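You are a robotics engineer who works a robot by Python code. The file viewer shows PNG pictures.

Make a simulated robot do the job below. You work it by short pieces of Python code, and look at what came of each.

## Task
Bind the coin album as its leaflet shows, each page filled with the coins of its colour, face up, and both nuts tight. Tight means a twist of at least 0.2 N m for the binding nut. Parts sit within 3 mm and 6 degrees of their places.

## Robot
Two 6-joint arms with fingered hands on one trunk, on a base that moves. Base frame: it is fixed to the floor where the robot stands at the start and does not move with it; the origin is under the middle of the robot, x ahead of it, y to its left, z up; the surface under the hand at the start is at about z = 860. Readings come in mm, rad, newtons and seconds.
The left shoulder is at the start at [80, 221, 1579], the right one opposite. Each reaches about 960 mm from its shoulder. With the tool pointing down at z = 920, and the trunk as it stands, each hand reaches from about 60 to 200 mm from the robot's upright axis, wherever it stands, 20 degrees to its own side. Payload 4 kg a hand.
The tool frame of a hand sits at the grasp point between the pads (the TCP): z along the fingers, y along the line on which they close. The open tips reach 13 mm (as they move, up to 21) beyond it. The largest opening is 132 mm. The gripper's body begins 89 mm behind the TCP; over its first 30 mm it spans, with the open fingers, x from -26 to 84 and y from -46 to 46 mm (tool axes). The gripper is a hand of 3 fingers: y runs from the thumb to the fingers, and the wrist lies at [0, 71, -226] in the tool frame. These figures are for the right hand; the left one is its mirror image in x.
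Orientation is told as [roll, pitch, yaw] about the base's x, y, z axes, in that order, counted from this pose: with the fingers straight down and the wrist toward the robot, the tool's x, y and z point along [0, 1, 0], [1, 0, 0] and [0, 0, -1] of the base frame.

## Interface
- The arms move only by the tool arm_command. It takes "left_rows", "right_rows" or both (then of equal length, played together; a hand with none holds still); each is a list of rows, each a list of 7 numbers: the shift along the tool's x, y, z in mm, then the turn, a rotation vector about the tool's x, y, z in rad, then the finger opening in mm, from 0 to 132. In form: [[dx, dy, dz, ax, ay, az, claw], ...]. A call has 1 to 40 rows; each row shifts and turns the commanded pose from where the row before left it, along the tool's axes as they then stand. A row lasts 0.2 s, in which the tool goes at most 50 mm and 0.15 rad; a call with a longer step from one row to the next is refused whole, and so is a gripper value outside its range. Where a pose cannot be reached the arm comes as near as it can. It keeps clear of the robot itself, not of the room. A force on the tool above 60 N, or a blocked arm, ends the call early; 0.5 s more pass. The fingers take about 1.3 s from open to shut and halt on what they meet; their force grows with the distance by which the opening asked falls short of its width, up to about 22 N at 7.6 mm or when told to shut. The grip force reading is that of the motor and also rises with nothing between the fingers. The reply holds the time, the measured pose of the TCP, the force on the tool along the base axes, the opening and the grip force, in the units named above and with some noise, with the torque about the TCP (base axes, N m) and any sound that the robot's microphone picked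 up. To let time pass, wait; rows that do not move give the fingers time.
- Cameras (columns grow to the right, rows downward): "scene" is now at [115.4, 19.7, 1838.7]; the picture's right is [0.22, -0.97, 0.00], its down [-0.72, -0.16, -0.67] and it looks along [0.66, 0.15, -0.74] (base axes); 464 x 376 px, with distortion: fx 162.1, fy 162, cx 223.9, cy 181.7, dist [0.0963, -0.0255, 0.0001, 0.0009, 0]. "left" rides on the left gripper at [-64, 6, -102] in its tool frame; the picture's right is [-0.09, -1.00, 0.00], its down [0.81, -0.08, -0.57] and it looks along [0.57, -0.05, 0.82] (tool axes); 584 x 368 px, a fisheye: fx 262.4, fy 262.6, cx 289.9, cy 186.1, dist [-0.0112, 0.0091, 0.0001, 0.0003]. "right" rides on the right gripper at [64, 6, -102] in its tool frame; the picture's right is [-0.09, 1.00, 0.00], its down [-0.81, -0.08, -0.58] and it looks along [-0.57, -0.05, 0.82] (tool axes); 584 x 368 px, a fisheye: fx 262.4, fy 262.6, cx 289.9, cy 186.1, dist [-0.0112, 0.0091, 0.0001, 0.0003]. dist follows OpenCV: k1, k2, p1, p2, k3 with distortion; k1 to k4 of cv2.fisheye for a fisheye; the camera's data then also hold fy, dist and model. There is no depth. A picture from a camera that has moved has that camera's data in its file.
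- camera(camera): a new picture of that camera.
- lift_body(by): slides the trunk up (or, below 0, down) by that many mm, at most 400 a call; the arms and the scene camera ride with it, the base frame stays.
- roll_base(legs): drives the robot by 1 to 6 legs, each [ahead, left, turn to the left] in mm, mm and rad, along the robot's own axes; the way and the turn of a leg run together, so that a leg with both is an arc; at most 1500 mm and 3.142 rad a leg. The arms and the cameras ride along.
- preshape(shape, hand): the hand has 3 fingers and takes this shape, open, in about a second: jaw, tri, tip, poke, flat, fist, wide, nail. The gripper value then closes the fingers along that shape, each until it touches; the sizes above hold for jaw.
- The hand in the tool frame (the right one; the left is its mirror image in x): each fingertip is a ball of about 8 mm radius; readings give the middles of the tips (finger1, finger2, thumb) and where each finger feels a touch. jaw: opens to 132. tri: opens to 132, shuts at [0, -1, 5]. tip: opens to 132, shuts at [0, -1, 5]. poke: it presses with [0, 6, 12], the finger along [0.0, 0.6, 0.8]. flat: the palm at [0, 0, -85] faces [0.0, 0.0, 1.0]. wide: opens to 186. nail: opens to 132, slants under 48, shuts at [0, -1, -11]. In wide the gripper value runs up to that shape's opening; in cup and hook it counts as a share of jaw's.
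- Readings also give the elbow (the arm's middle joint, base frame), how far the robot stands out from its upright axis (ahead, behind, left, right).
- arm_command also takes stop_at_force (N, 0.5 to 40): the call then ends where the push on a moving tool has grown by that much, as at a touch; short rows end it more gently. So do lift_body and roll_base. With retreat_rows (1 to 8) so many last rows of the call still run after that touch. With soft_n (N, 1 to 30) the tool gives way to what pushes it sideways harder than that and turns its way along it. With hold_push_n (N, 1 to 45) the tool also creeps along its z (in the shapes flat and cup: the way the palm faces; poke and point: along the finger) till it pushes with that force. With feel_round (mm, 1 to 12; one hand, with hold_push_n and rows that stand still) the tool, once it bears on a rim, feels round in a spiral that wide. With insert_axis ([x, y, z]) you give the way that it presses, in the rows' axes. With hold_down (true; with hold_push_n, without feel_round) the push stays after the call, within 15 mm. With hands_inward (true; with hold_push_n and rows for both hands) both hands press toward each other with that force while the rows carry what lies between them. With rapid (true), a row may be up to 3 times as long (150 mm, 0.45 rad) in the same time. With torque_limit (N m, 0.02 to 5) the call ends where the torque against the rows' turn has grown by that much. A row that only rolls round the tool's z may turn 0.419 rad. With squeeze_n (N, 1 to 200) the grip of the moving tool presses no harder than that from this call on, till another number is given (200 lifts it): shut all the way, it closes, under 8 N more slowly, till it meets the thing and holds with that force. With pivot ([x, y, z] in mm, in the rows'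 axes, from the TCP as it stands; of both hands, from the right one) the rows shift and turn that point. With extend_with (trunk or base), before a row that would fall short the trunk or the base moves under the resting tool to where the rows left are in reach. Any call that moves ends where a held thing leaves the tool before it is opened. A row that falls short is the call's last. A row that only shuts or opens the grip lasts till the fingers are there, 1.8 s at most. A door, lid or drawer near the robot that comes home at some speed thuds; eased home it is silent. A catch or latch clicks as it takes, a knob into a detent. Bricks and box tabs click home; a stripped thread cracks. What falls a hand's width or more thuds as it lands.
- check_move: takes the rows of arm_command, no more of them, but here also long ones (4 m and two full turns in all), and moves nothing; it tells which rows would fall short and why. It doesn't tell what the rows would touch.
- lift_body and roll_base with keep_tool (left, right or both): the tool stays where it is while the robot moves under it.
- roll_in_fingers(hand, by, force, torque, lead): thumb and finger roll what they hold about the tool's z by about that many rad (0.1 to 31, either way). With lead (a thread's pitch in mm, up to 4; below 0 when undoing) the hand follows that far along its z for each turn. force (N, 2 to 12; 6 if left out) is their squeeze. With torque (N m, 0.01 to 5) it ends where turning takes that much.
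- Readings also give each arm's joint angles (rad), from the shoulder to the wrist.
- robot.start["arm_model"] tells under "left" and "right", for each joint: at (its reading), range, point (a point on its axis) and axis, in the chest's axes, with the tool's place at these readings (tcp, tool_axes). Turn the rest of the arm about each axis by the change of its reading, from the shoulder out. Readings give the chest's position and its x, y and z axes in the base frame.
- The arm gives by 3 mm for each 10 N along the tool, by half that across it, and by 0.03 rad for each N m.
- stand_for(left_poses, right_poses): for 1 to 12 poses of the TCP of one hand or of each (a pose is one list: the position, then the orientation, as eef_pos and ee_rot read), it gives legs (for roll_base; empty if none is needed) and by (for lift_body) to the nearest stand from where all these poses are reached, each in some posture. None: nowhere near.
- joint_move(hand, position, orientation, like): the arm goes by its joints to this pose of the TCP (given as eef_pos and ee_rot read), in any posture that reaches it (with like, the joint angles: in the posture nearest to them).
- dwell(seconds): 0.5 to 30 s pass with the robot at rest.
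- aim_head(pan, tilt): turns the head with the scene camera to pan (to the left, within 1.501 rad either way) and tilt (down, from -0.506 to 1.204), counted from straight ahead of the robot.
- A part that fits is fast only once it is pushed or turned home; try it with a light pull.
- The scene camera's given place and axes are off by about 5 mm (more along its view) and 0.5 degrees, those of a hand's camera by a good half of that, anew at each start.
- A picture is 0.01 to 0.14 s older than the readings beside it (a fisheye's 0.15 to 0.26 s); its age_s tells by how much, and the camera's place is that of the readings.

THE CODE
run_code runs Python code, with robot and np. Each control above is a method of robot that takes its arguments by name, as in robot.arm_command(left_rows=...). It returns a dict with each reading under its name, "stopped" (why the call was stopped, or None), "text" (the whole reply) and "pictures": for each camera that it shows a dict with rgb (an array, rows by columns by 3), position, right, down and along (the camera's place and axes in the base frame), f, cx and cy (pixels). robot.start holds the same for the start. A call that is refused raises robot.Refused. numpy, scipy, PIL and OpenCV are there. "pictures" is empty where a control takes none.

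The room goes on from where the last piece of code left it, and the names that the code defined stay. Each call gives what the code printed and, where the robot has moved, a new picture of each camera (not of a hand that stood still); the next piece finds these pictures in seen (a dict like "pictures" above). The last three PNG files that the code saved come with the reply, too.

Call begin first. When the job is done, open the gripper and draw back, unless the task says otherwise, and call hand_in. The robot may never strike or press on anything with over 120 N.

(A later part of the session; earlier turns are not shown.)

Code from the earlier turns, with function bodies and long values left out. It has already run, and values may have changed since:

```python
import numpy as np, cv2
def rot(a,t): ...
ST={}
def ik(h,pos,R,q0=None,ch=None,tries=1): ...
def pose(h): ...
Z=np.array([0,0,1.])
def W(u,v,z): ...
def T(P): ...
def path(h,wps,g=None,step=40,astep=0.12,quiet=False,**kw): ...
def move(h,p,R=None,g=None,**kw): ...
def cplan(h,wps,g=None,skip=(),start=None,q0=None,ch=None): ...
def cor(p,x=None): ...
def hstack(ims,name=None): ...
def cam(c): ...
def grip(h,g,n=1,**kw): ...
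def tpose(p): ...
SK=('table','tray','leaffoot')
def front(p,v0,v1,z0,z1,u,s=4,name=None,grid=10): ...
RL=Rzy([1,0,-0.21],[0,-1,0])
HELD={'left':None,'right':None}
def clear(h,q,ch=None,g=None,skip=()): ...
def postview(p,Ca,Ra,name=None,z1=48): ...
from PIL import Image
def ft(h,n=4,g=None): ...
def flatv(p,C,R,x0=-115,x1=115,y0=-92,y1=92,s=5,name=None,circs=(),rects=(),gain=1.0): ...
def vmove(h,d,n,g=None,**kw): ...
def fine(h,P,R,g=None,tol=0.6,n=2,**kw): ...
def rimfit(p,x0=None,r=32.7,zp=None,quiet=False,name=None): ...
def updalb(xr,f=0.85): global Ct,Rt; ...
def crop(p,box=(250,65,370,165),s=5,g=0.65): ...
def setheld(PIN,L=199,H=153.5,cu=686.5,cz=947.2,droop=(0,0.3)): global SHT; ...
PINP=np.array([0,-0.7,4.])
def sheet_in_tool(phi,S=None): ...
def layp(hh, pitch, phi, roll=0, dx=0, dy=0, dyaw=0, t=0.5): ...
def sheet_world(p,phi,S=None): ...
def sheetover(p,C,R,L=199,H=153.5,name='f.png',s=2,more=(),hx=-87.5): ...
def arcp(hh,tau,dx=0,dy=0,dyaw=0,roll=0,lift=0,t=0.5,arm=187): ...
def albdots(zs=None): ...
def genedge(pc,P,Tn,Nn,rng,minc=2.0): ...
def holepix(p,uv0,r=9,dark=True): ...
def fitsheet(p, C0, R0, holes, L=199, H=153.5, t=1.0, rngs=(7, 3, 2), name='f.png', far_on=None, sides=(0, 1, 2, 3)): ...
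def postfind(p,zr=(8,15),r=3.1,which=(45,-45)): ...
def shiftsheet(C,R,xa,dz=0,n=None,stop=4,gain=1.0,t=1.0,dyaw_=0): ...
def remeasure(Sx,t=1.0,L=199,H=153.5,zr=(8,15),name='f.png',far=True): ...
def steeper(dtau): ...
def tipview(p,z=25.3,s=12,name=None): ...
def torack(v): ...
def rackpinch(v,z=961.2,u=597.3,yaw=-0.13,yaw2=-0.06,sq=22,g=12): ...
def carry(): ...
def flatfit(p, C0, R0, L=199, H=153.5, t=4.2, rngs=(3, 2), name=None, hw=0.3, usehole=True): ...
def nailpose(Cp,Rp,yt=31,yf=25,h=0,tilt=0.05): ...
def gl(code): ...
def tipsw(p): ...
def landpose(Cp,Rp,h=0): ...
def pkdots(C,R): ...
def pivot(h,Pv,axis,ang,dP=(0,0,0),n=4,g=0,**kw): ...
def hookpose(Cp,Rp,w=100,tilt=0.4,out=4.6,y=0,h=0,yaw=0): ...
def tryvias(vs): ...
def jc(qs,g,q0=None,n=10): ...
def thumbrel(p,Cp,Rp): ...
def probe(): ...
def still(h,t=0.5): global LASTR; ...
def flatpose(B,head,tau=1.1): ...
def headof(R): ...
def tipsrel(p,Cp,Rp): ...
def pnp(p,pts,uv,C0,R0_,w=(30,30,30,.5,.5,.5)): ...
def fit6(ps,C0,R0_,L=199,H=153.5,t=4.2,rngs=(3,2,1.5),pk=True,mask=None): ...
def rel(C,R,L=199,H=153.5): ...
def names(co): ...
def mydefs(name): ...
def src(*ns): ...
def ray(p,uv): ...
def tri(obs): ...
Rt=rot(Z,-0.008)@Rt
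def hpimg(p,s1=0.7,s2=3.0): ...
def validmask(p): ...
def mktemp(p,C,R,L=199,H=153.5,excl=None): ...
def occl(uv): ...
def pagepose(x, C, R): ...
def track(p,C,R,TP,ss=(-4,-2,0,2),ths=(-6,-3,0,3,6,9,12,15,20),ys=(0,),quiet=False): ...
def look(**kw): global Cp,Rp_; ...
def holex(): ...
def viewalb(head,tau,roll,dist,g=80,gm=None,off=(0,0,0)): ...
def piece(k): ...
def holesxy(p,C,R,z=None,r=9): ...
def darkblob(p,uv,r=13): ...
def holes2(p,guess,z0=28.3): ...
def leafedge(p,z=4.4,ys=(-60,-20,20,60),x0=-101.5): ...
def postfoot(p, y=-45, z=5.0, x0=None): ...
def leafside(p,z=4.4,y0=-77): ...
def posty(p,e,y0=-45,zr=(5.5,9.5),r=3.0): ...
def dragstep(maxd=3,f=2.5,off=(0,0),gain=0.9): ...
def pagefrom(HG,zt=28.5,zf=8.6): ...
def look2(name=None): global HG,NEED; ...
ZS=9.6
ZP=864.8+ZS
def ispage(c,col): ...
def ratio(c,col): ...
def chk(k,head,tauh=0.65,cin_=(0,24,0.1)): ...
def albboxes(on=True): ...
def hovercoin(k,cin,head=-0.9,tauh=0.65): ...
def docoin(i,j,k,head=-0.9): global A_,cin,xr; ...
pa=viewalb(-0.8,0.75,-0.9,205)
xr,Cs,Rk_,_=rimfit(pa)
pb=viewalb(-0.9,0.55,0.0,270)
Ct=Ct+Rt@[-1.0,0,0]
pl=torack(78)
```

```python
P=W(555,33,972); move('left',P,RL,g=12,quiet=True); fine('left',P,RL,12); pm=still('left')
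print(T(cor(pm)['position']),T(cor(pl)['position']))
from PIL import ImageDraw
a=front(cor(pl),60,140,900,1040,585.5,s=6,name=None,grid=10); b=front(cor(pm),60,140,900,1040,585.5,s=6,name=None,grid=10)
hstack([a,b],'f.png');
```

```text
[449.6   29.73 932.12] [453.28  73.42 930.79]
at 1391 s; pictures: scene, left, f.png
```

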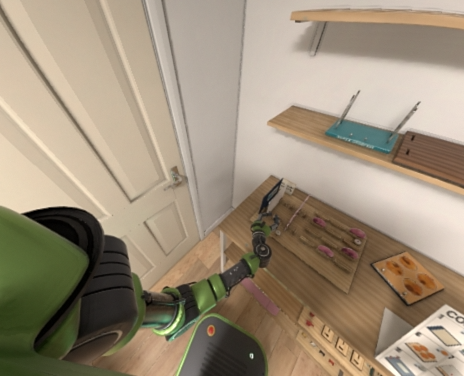

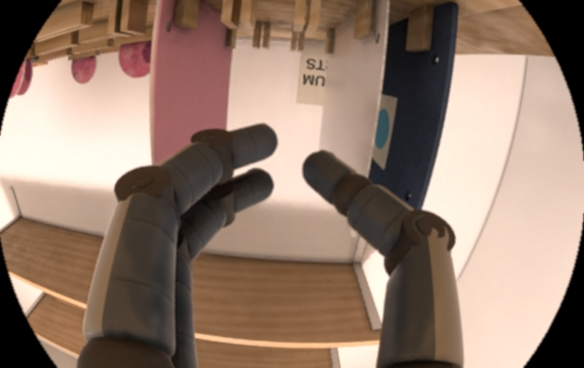

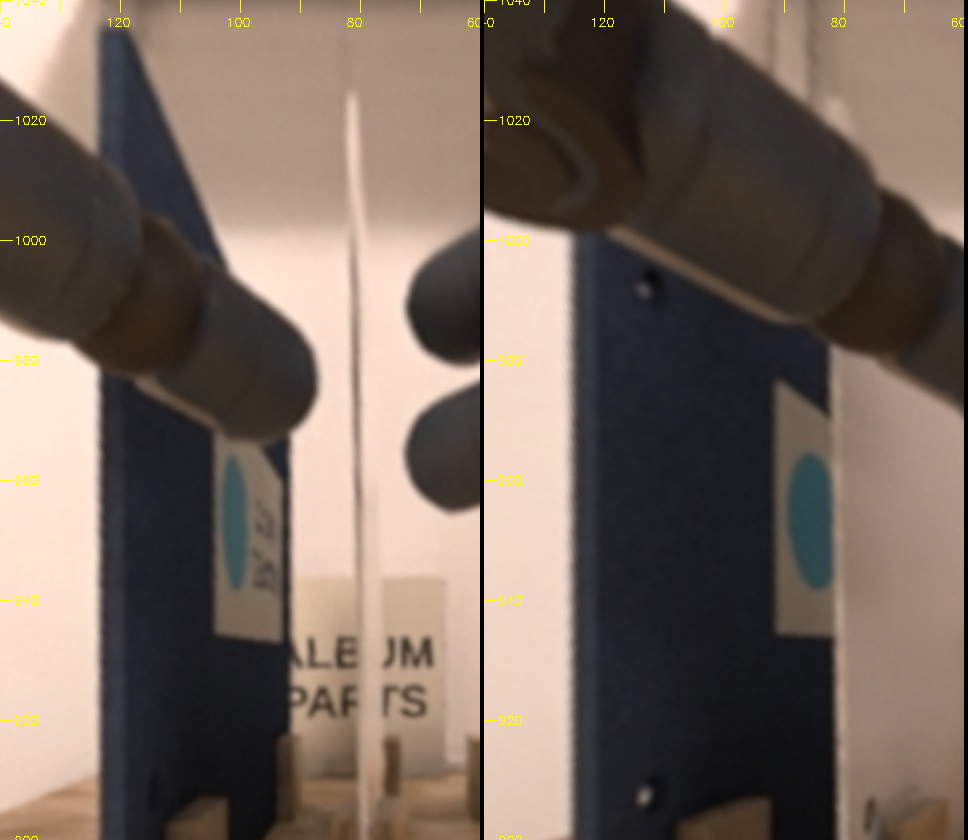

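```python
R=rot(Z,0.08)@RL; P=W(598.5,80.0,961.2)-R@PINP
move('left',P-RL[:,2]*40,R,g=12,quiet=True)
p0=rackpinch(80.0,z=961.2,u=598.5,yaw=0.08,yaw2=0.04,sq=15,g=11)
p1=still('left'); PIN=pose('left'); print(ST['left_touch'],LASTR['left_mean force'])
r=vmove('left',Z*40,8,g=0,stop_at_force=6)
p2=still('left')
hstack([crop(p,(170,20,410,320),2,0.9) for p in (p0,p1,p2)],'f.png');
```

```text
err [-0.1  -0.89 -0.37]
t=1395.8 left T=[595.3  77.7 960.6] rpy=[1.367, -0.004, -1.496] F=[ 0.   0.  -0.1] w=10.7 gf=0.1 
pinch at [599.36  78.63 959.69]
t=1398.3 left T=[595.5  77.6 960.5] rpy=[1.366, -0.002, -1.496] F=[-0.2 -0.7  0.4] w=0.0 gf=15.5  left_touch=[[-10.5, 0.6, 5.4], [11.1, 0.5, 6.1], [-0.5, -0.1, 3.3]]
[[-12.2, 6.9, 4.9], [12.4, 6.9, 5.2], [-0.2, -6.6, 3.2]]
t=1399.1 left T=[595.5  77.9 960.7] rpy=[1.363, -0.002, -1.526] F=[0.5 1.1 0.8] w=0.0 gf=14.9  left_touch=[[-10.4, 0.6, 4.9], [12.1, 0.4, 5.4], [-0.1, -0.3, 3.3]]
[[-11.2, 1.3, 4.7], [11.7, 0.9, 5.1], [0.0, 0.0, 3.2]] [-0.12, -0.15, -0.22]
t=1401.7 left T=[ 595.1   78.2 1002.3] rpy=[1.365, 0.006, -1.525] F=[ 0.6 -0.9 -0.5] w=0.0 gf=15.3  left_touch=[[-12.5, 1.2, 4.4], [12.0, 0.7, 4.8], [0.2, -0.3, 3.9]]
at 1402 s; pictures: scene, left, f.png
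```

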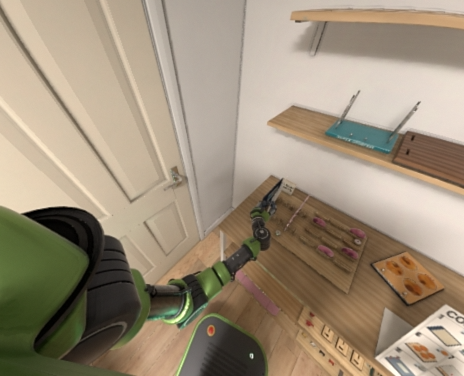

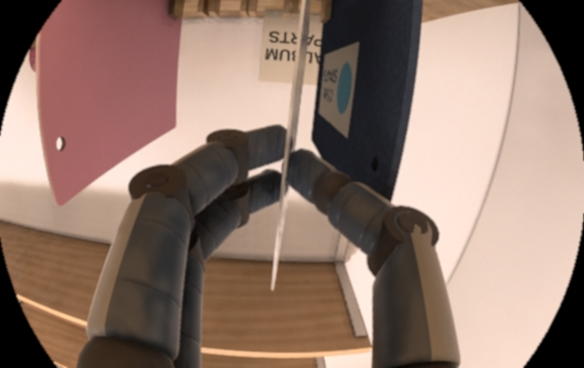

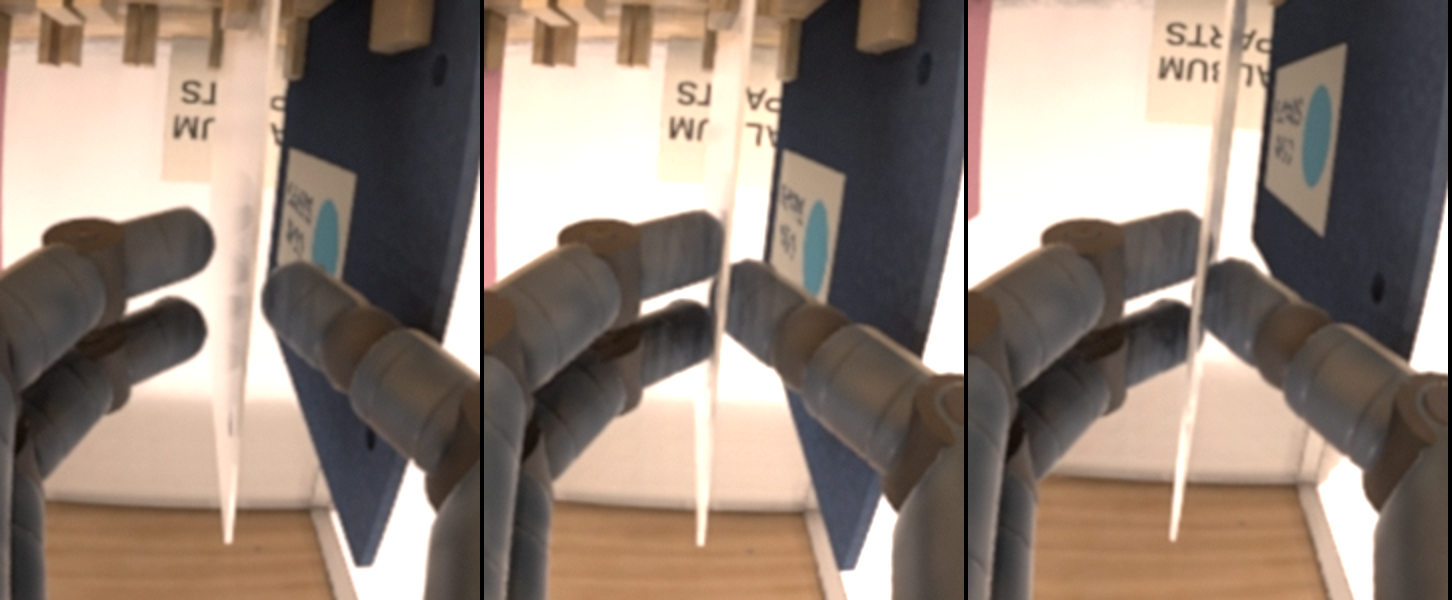

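```python
p_,R_=pose('left'); pin=p_+R_@PINP; move('left',pin-RL@PINP,RL,g=0,astep=0.03,quiet=True)
pin=PIN[0]+PIN[1]@PINP; PIN=(pin-RL@PINP,RL)
setheld(PIN,cu=682.8,droop=(0.08,))
r=vmove('left',Z*188,10,g=0,stop_at_force=6); assert not r['stopped']
setheld(PIN,cu=682.8,droop=(0,0.3))
p1,p2=carry()
hstack([p1['rgb'],p2['rgb']],'f.png');
```

```text
sheet in tool [ 4.76  0.   88.33]
t=1411.0 left T=[ 594.9   78.5 1190.3] rpy=[1.365, -0.004, -1.571] F=[ 0.5 -1.  -0.1] w=0.0 gf=15.4  left_touch=[[-10.7, 1.3, 3.7], [12.2, 1.2, 5.0], [0.5, -0.4, 4.3]]
sheet in tool [ 4.76  0.   88.33]
{'err': np.float64(0.0), 'margin': np.float64(0.49), 'clear': (42.6, 'rack', 78), 'q': array([-0.79,  0.53,  0.  ,  1.2 ,  0.12, -0.87, -0.15]), 'jump': np.float64(0.16)}
t=1417.4 left T=[ 648.3 -290.3 1088.6] rpy=[-0.317, -1.569, -0.24] F=[-0.3 -0.1 -0.4] w=0.0 gf=14.8  left_touch=[[-11.2, 1.2, 3.1], [11.7, 1.6, 3.9], [0.1, -0.3, 4.3]]
base [  61.67 -189.5    -0.61] None [556.0, 290.0, 298.0, 557.0]
[[-11.0, 0.7, 3.4], [12.2, 1.3, 4.5], [-0.2, -0.4, 5.3]]
at 1429 s; pictures: scene, right, left, f.png
```

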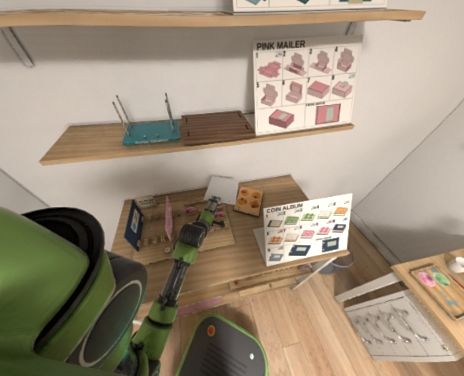

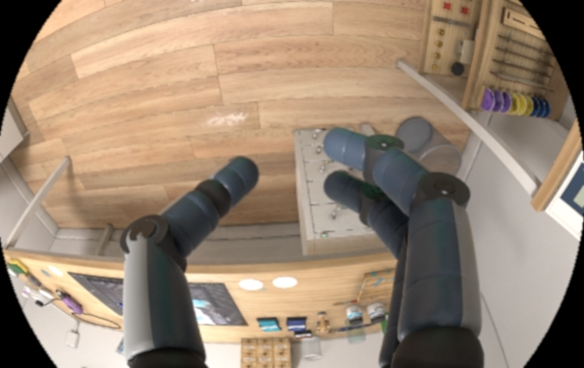

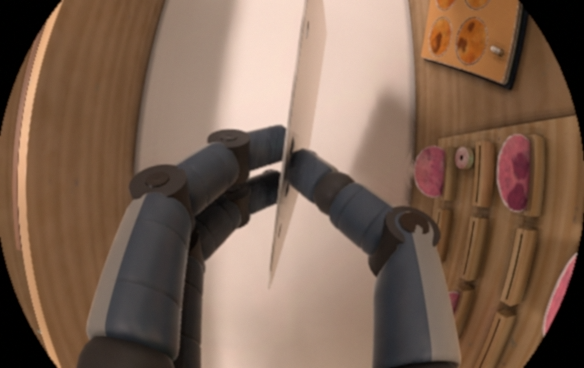

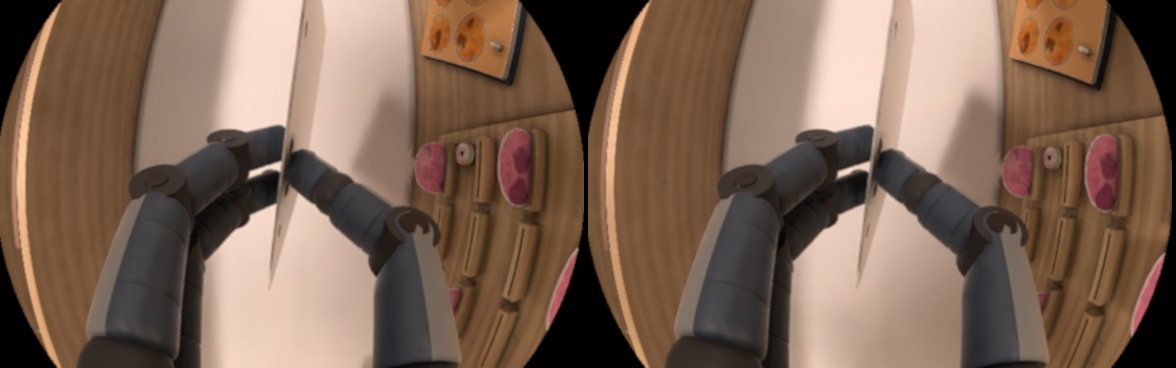

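```python
setheld(PIN,cu=682.8,droop=(0.2,))
DX=-22
P,Rr=arcp(80,0.22,lift=25,t=0.6,dx=DX)
wps=[(P+Z*50,Rr),(P,Rr)]; res=cplan('left',wps,g=2,skip=SK+('alb',)); print(T(P),res)
hd_=HELD['left']; HELD['left']=None
for a in ((80,.22),(60,.25),(45,.3),(36,.38),(30,.48),(27,.54)):
    P_,R_=arcp(*a,t=0.6,dx=DX); e,q,m=ik('left',P_,R_,res['q']); print(a,round(e,1),round(m,2),clear('left',q,None,2,('leaffoot',)),clear('left',q,None,2,('table','alb','post0','post1')))
HELD['left']=hd_
assert res['clear'][0]>20
path('left',wps,g=0,step=20,astep=0.08); fine('left',P,Rr,0)
pl=still('left')
C,R=sheet_world(pl,0.2)
sheetover(pl,C,R,more=albdots());
```

```text
sheet in tool [ 4.76  0.   88.33]
[ 692.27 -463.82  969.73] {'err': np.float64(0.0), 'margin': np.float64(0.35), 'clear': (45.0, 'leaf12', 9), 'q': array([-0.14,  0.03,  0.  ,  1.68,  0.04, -1.05,  0.07]), 'jump': np.float64(0.08)}
(80, 0.22) 0.0 0.96 (26.6, 'alb', 8) (38.4, 'hold02', 19)
(60, 0.25) 0.0 0.99 (8.9, 'alb', 8) (23.5, 'hold02', 19)
(45, 0.3) 0.0 0.99 (-2.6, 'alb', 8) (16.4, 'hold02', 19)
(36, 0.38) 0.0 0.9 (-6.0, 'alb', 8) (17.5, 'hold02', 19)
(30, 0.48) 0.0 0.77 (-4.3, 'alb', 8) (23.3, 'hold02', 19)
(27, 0.54) 0.0 0.69 (-3.3, 'alb', 5) (26.8, 'hold02', 18)
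t=1432.7 left T=[ 693.4 -463.7  970.8] rpy=[-0.368, -1.344, -0.343] F=[-0.2 -0.5 -0.7] w=0.0 gf=15.2  left_touch=[[-10.2, 1.1, 3.4], [11.6, 0.9, 3.6], [-0.1, -0.7, 5.1]]
at 1435 s; pictures: scene, left, f.png
```

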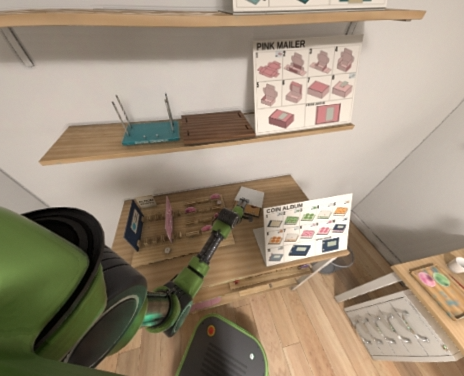

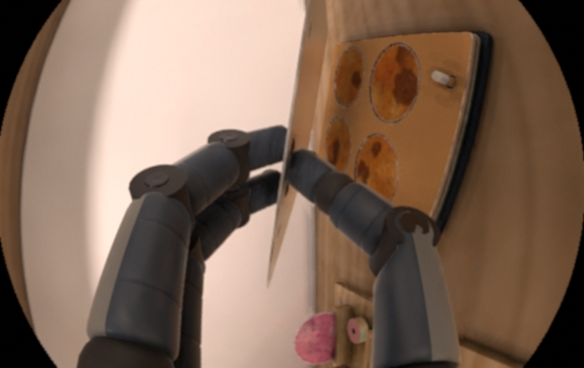

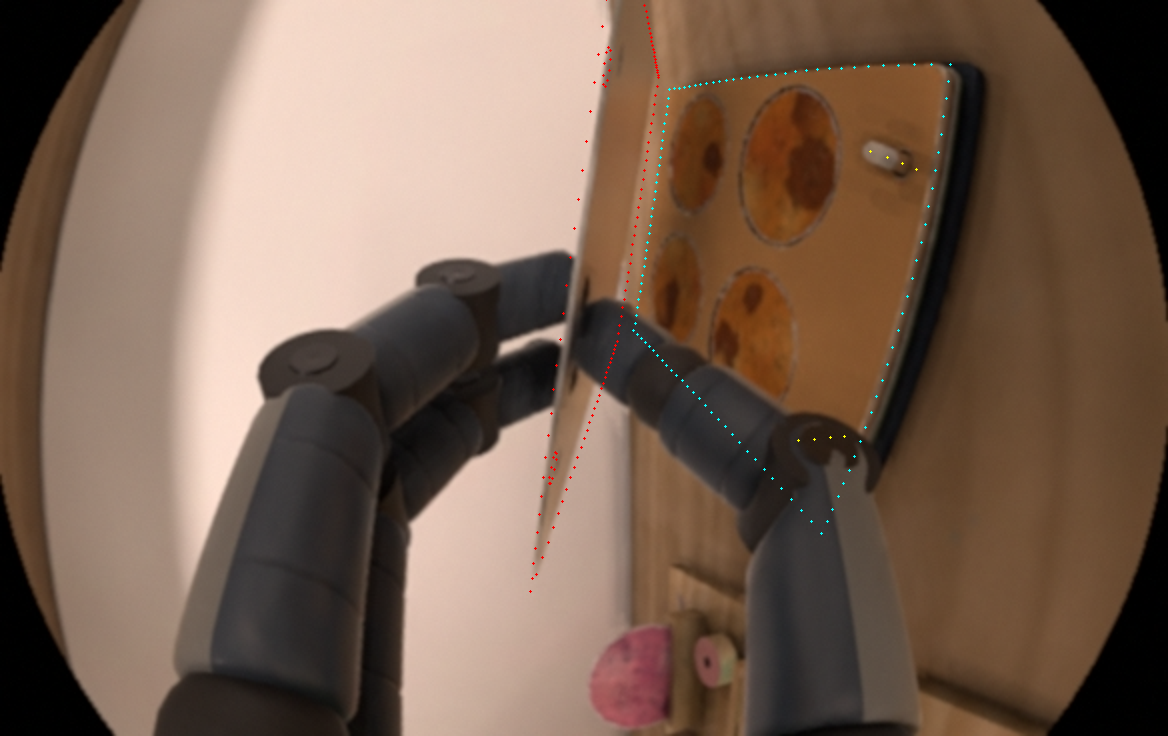

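```python
HELD['left']=None
kw=dict(dx=DX,t=0.6)
wps=[arcp(80,0.22,lift=2,**kw),arcp(60,0.28,**kw),arcp(45,0.35,**kw),arcp(36,0.44,**kw)]
r=path('left',wps,g=0,step=5,astep=0.03,stop_at_force=5); print(r['stopped']); fine('left',*wps[-1],0,n=1)
pitch=np.arcsin((36-ZS)/187); c_,R_=sheet_in_tool(pitch-0.44); Sx=(c_+R_[:,2]*0.6,R_)
pl=still('left'); tp,tR=tpose(pl); C,R=tp+tR@Sx[0],tR@Sx[1]; print(ST['left_touch'],LASTR['left_mean force'])
sheetover(pl,C,R,more=albdots());
```

```text
t=1438.4 left T=[ 682.6 -457.1  902.2] rpy=[-0.064, -1.143, -0.652] F=[ 0.2 -0.8  0.3] w=0.0 gf=14.6  left_touch=[[-11.5, 0.5, 4.4], [12.2, 1.9, 6.5], [-0.5, -1.8, 2.1]]
None
[[-10.8, 0.7, 4.9], [11.9, 1.3, 5.8], [0.8, -2.3, 2.0]] [0.24, 0.33, 0.1]
at 1439 s; pictures: scene, left, f.png
```

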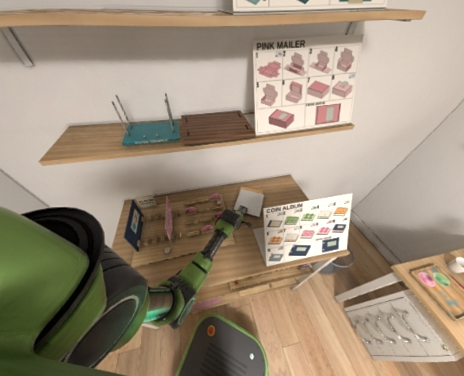

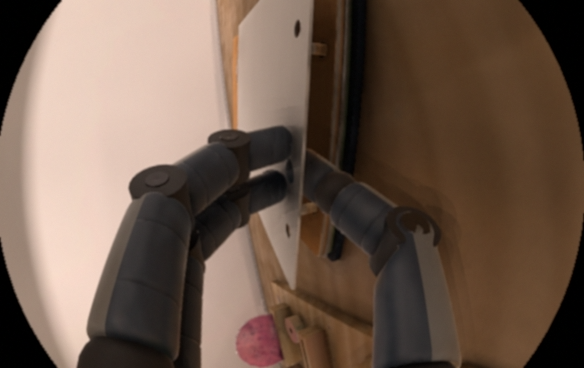

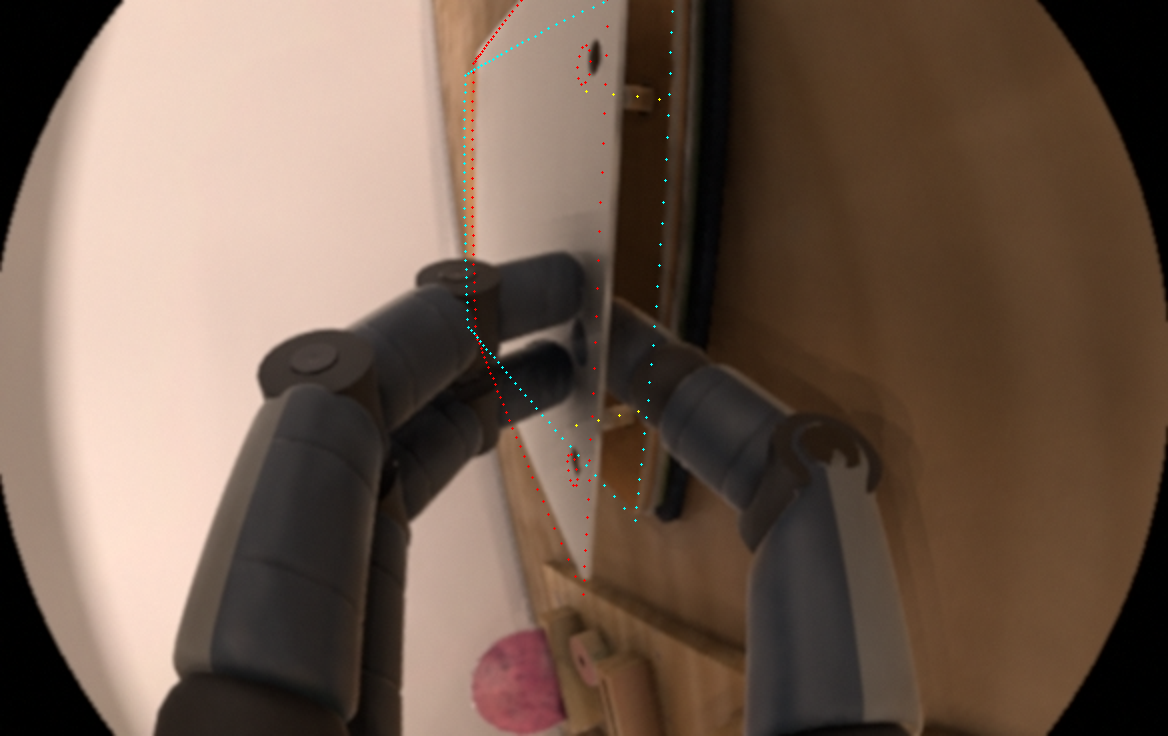

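```python
hs=[holepix(pl,np.array([288,231]),r=7),holepix(pl,np.array([297,28]),r=9)]; print(hs)
C,R=fitsheet(pl,C,R,hs,t=1.2,far_on=ZS+0.3); xa=postfind(pl,(10.5,14.5)); postview(pl,Ct,Rt,'pv.png')
tp,tR=tpose(pl); Sx=(tR.T@(C-tp),tR.T@R)
```

```text
[array([287.54, 229.95]), array([297.  ,  28.28])]
sheet fit [ 0.44 -1.67 -1.41  0.6  -0.29 -2.56] [29, 27, 18, 16] 0.69
  holes [-109.6   41.2   34.8] [-112.3  -48.8   34.8] rpy [0.0, 0.138, -0.029] pinch [-84.   14.3   0.1]
posts: bearings [-0.  -0.3] offset [0.39 0.25]
at 1439 s; pictures: f.png, pv.png
```

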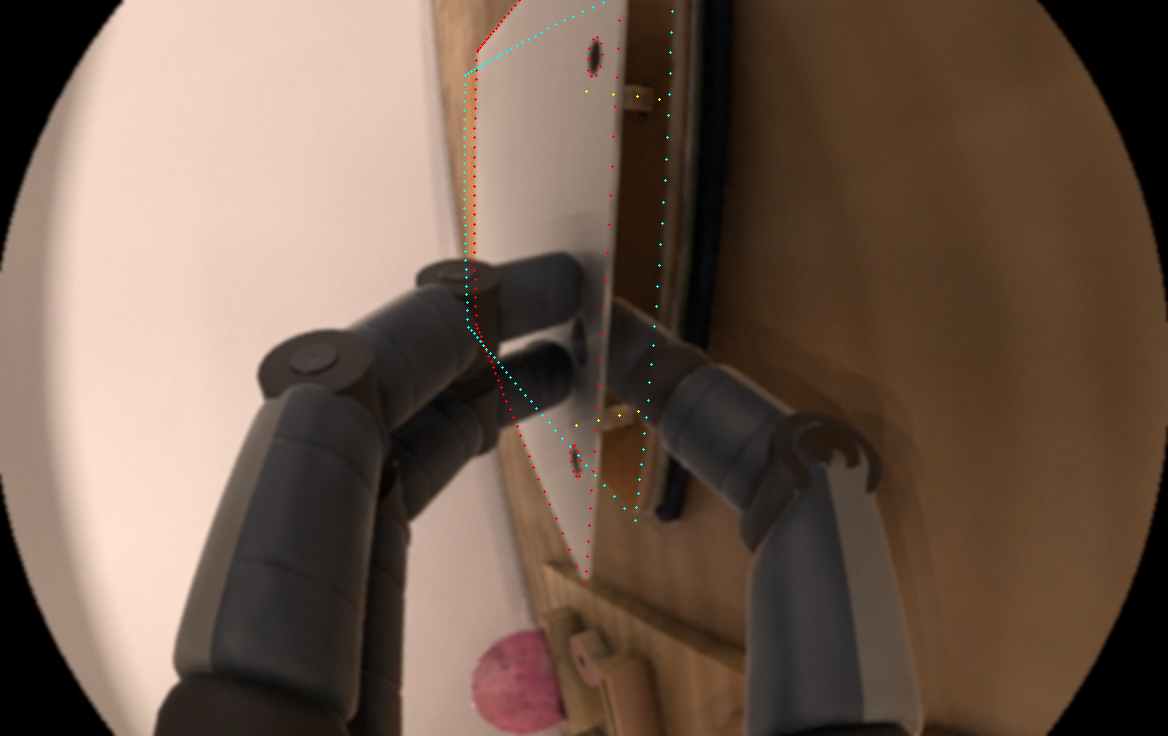

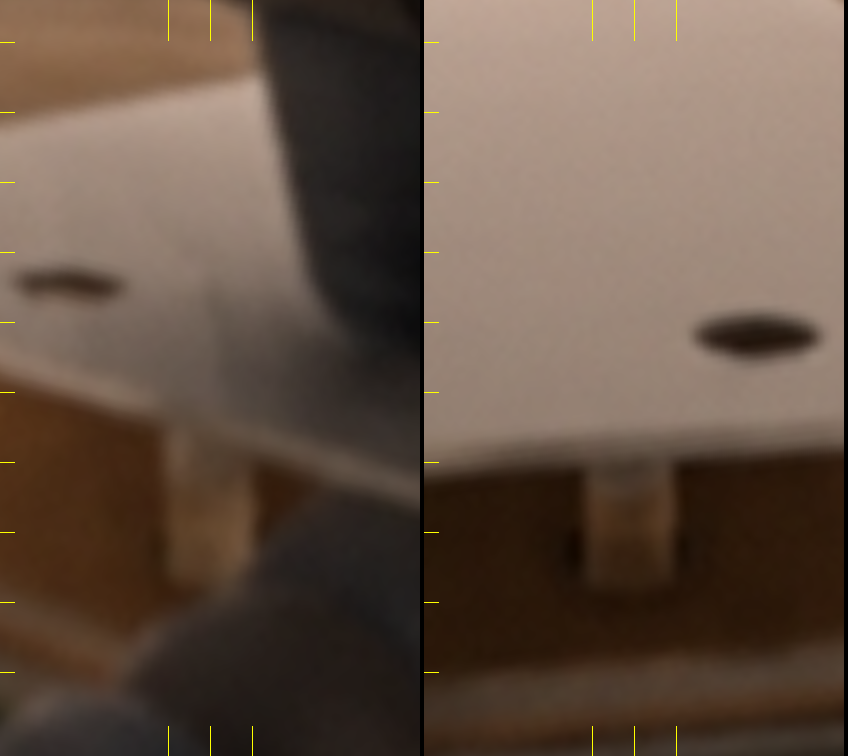

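```python
def steep2(dtau):
    global Sx
    steeper(dtau); M=rot([1,0,0],-dtau); Sx=(PINP+M@(Sx[0]-PINP),M@Sx[1]); tp,tR=pose('left'); return tp+tR@Sx[0],tR@Sx[1]
C,R=steep2(0.05)
r=shiftsheet(C,R,xa+[-20,0.3],dz=-4,t=1.2); print(r['stopped'])
pl,C,R,xa,Sx=remeasure(Sx,t=1.2,zr=(10.5,13))
```

```text
shift [ 1.82  3.29 -4.  ] yaw 0.028
None
sheet fit [-0.56  0.01 -0.03  0.47 -2.41 -4.1 ] [29, 27, 14, 12] 0.61
  holes [-106.6   43.8   30.5] [-110.6  -46.1   30.6] rpy [-0.001, 0.114, -0.045] pinch [-83.4  14.4   0.1]
posts: bearings [ 1.2 -5.4] offset [8.47 4.25]
at 1442 s; pictures: scene, left, f.png, pv.png
```

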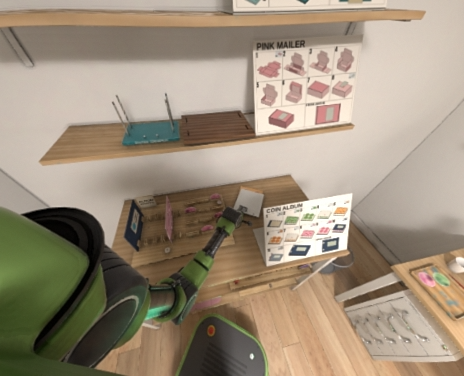

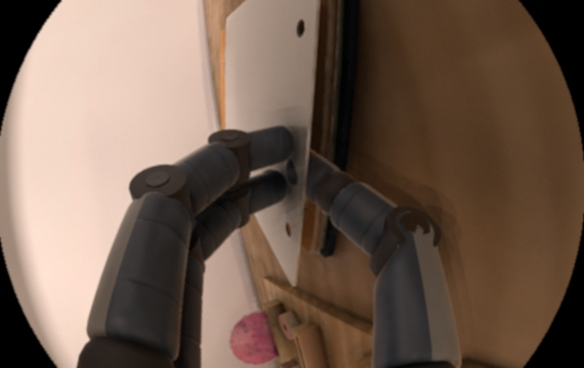

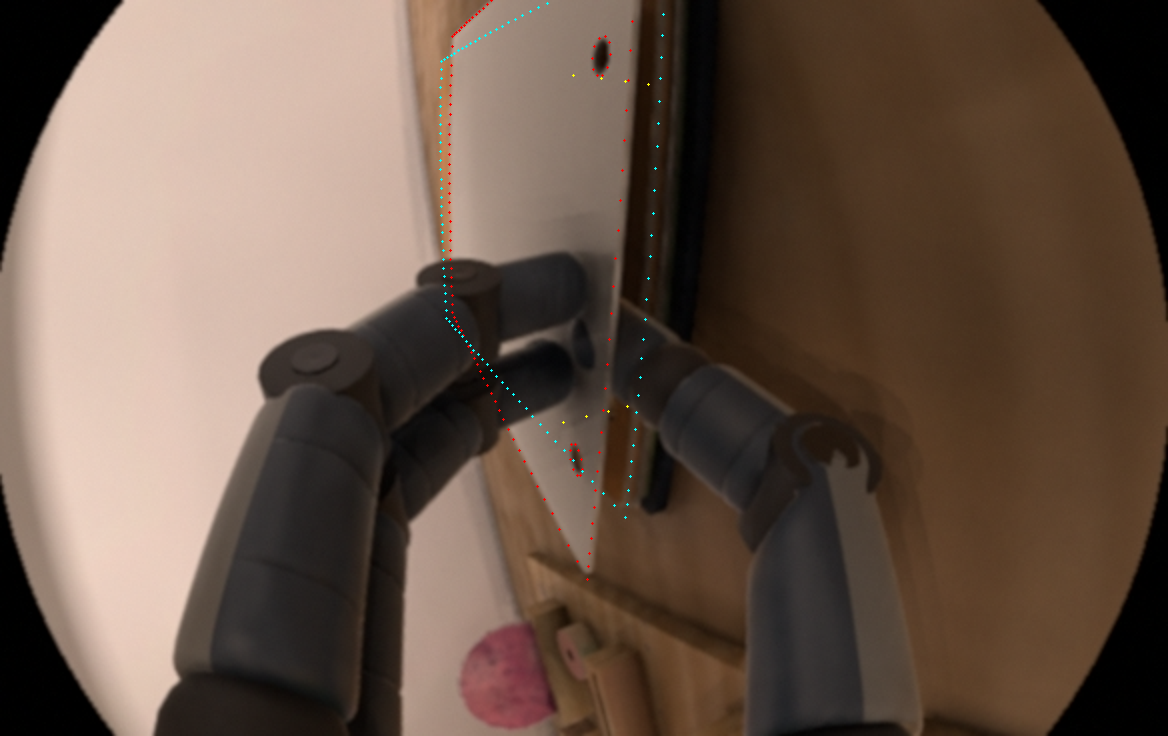

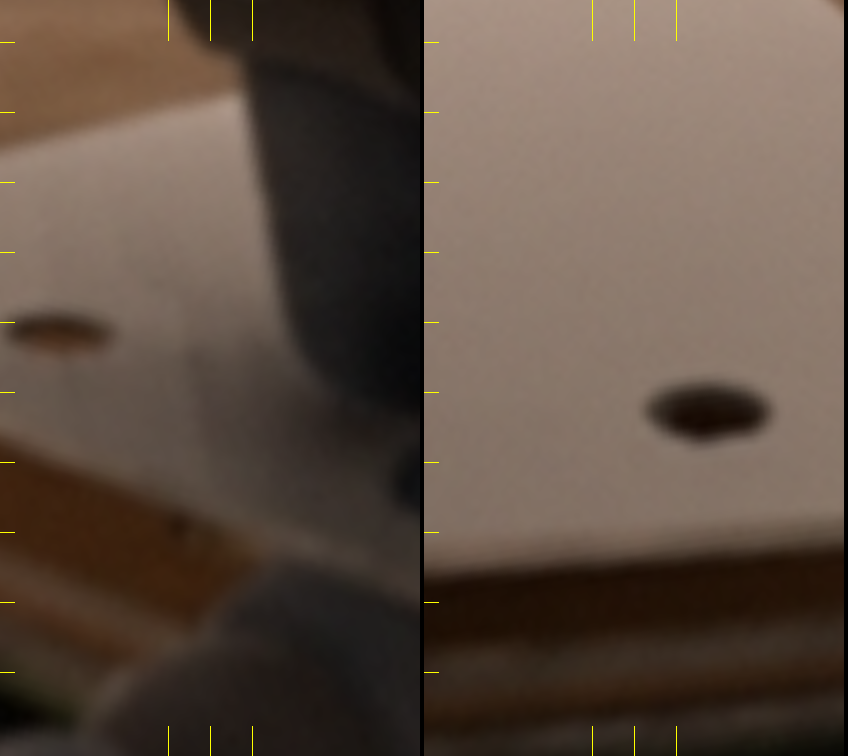

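```python
xa=np.array([0.4,0.25])
r=shiftsheet(C,R,xa+[-20,0.3],dz=1.5,t=1.2,dyaw_=0.01); print(r['stopped'])
pl,C,R,_,Sx=remeasure(Sx,t=1.2,zr=(10.5,13)); print(ST['left_touch'])
```

```text
shift [1.53 1.68 1.5 ] yaw 0.055
None
sheet fit [ 0.37  0.04  0.2   0.04  0.16 -1.  ] [30, 27, 15, 10] 0.68
  holes [-109.1   48.    31.8] [-109.   -42.    31.9] rpy [-0.001, 0.123, 0.001] pinch [-83.8  14.3  -0.1]
posts: bearings [-0.8  5.2] offset [-7.54 -4.23]
[[-10.7, 0.9, 5.9], [11.9, 1.9, 6.7], [-0.2, -2.1, 2.1]]
at 1444 s; pictures: scene, left, f.png, pv.png
```

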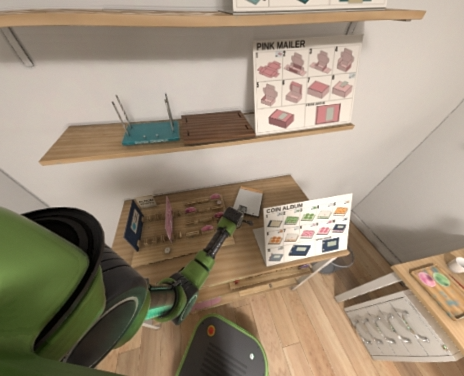

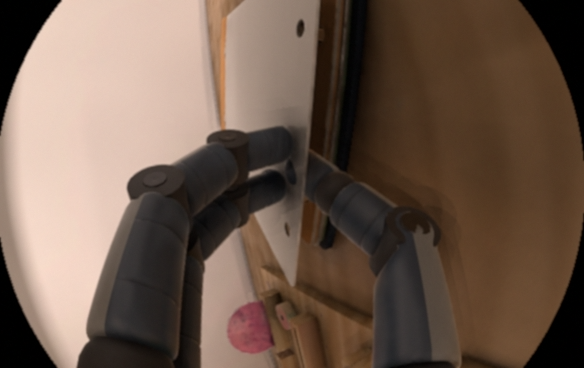

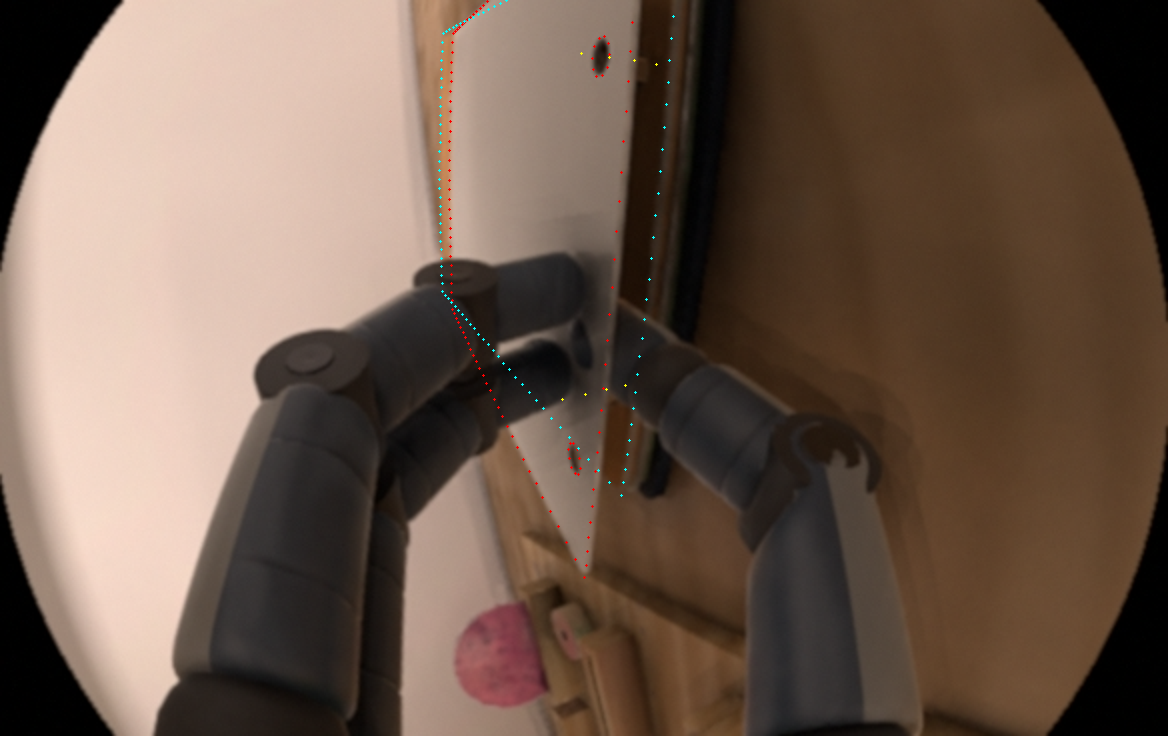

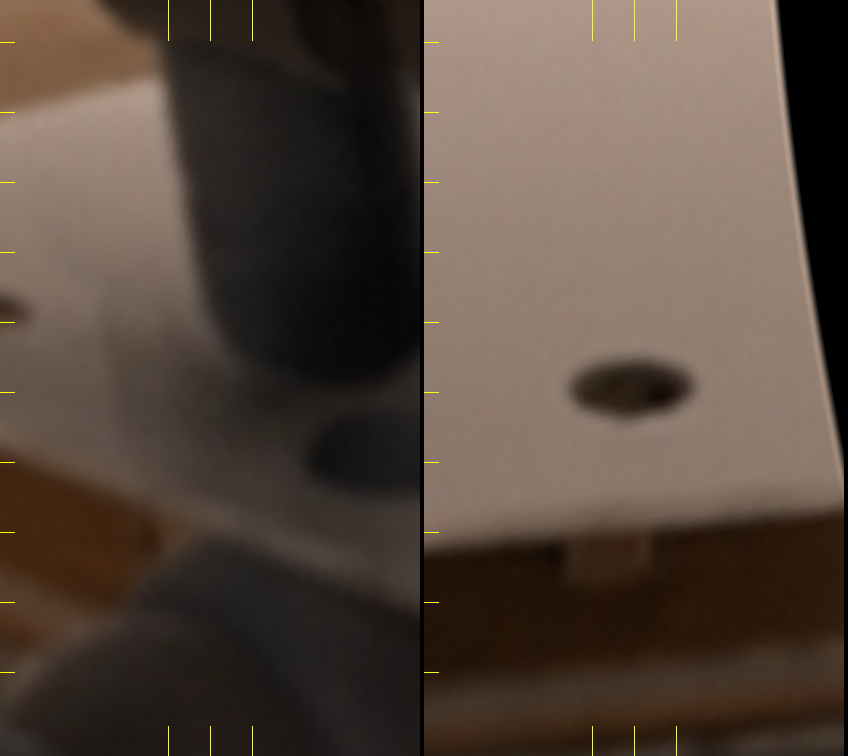

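```python
ex,ey=Rt[:,0],Rt[:,1]
C,R=steep2(0.04)
r=vmove('left',-Z*4.3-ey*0.8,4,g=0,stop_at_force=3); pl=still('left'); print(LASTR['left_mean force'],np.arcsin(-pose('left')[1][2,2]))
grip('left',11,2); print(ft('left',1)[0]); p0=cam('left')
r=vmove('left',-ex*28+Z*1.5,10,g=11,stop_at_force=4); print(r['stopped'])
p1=still('left')
vmove('left',-ex*3+Z*35,3,g=11,quiet=True); p2=still('left')
hstack([p0['rgb'],p1['rgb']],'a.png'); Image.fromarray(p2['rgb']).resize((584*2,368*2),Image.BICUBIC).save('l.png')
```

```text
t=1445.7 left T=[ 685.1 -457.   897.3] rpy=[-0.059, -1.044, -0.585] F=[-1.7  0.9 -0.3] w=0.0 gf=15.5  left_touch=[[-10.6, 1.1, 6.7], [12.5, 1.9, 6.9], [0.4, -1.6, 0.7]]
[-2.05, -0.06, 0.77] 0.5257846055675329
t=1447.3 left T=[ 684.6 -456.2  895.4] rpy=[-0.06, -1.039, -0.584] F=[-0.9  0.5  0.2] w=10.9 gf=0.1 
[-0.01  0.04  0.19]
t=1450.3 left T=[ 659.  -442.9  897.3] rpy=[-0.059, -1.039, -0.583] F=[-0.2  0.6  0.4] w=10.9 gf=0.1 
None
at 1452 s; pictures: scene, left, a.png, l.png
```

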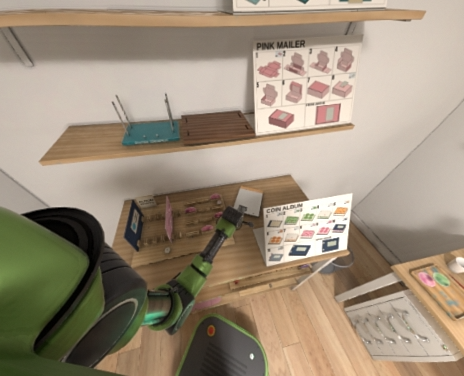

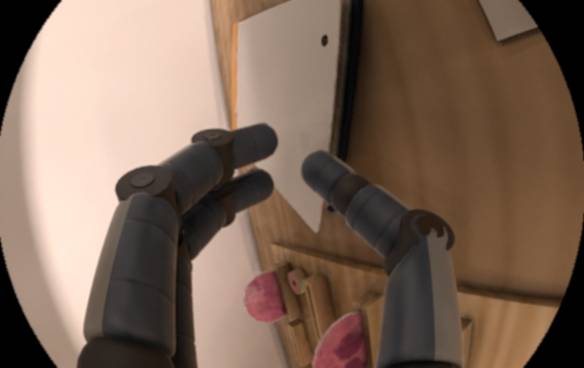

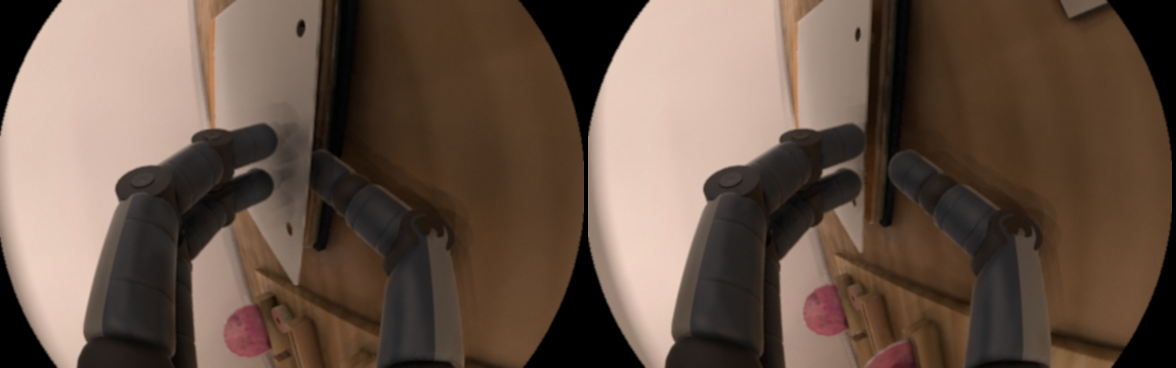

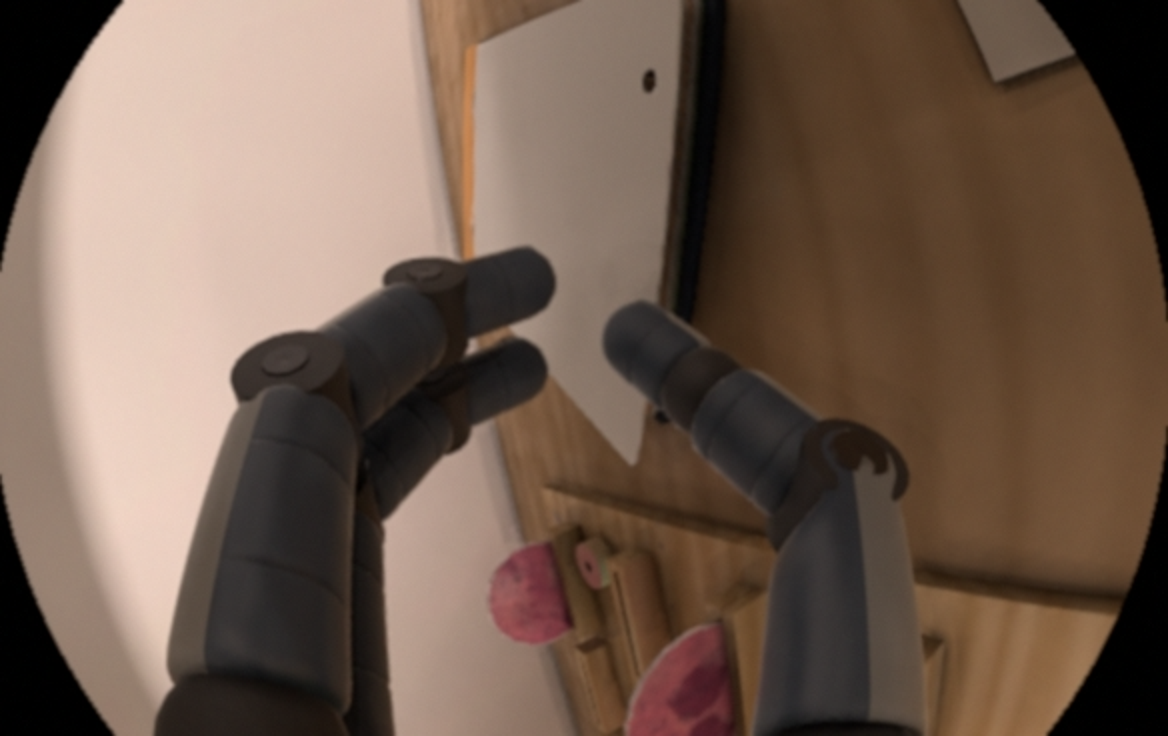

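```python
vmove('left',Z*45,2,g=40,quiet=True)
pa=viewalb(-0.8,0.75,-0.9,215)
Cs0=Ct+Rt@[-20,0,0]; pitch=np.arcsin((25.3-ZS)/167); Rs0=Rt@rot([0,1,0],pitch); Cs0=Ct+Rt@[-87.5,0,25.3+1.2]+Rs0@[67.5,0,0]
Cp,Rp_=fit6([pa],Cs0,Rs0,t=1.2,rngs=(5,3,2)); rel(Cp,Rp_)
sheetover(pa,Cp,Rp_,more=albdots(),name='a.png')
flatv(pa,Ct+Z*ZS,Rt,-135,115,-95,95,s=4,rects=[(199,153.5)],gain=1.1,name='b.png');
```

```text
fit6 [ 1.82  0.97  0.79 -0.21 -0.09  0.93] [(np.int64(103), [True, True])] 0.23
holeL [-105.9   45.2   28.9] holeR [-105.1  -44.8   29. ] farL [79.9 78.6 11.4] farR [ 81.4 -74.9  11.6]
at 1456 s; pictures: scene, left, a.png, b.png
```

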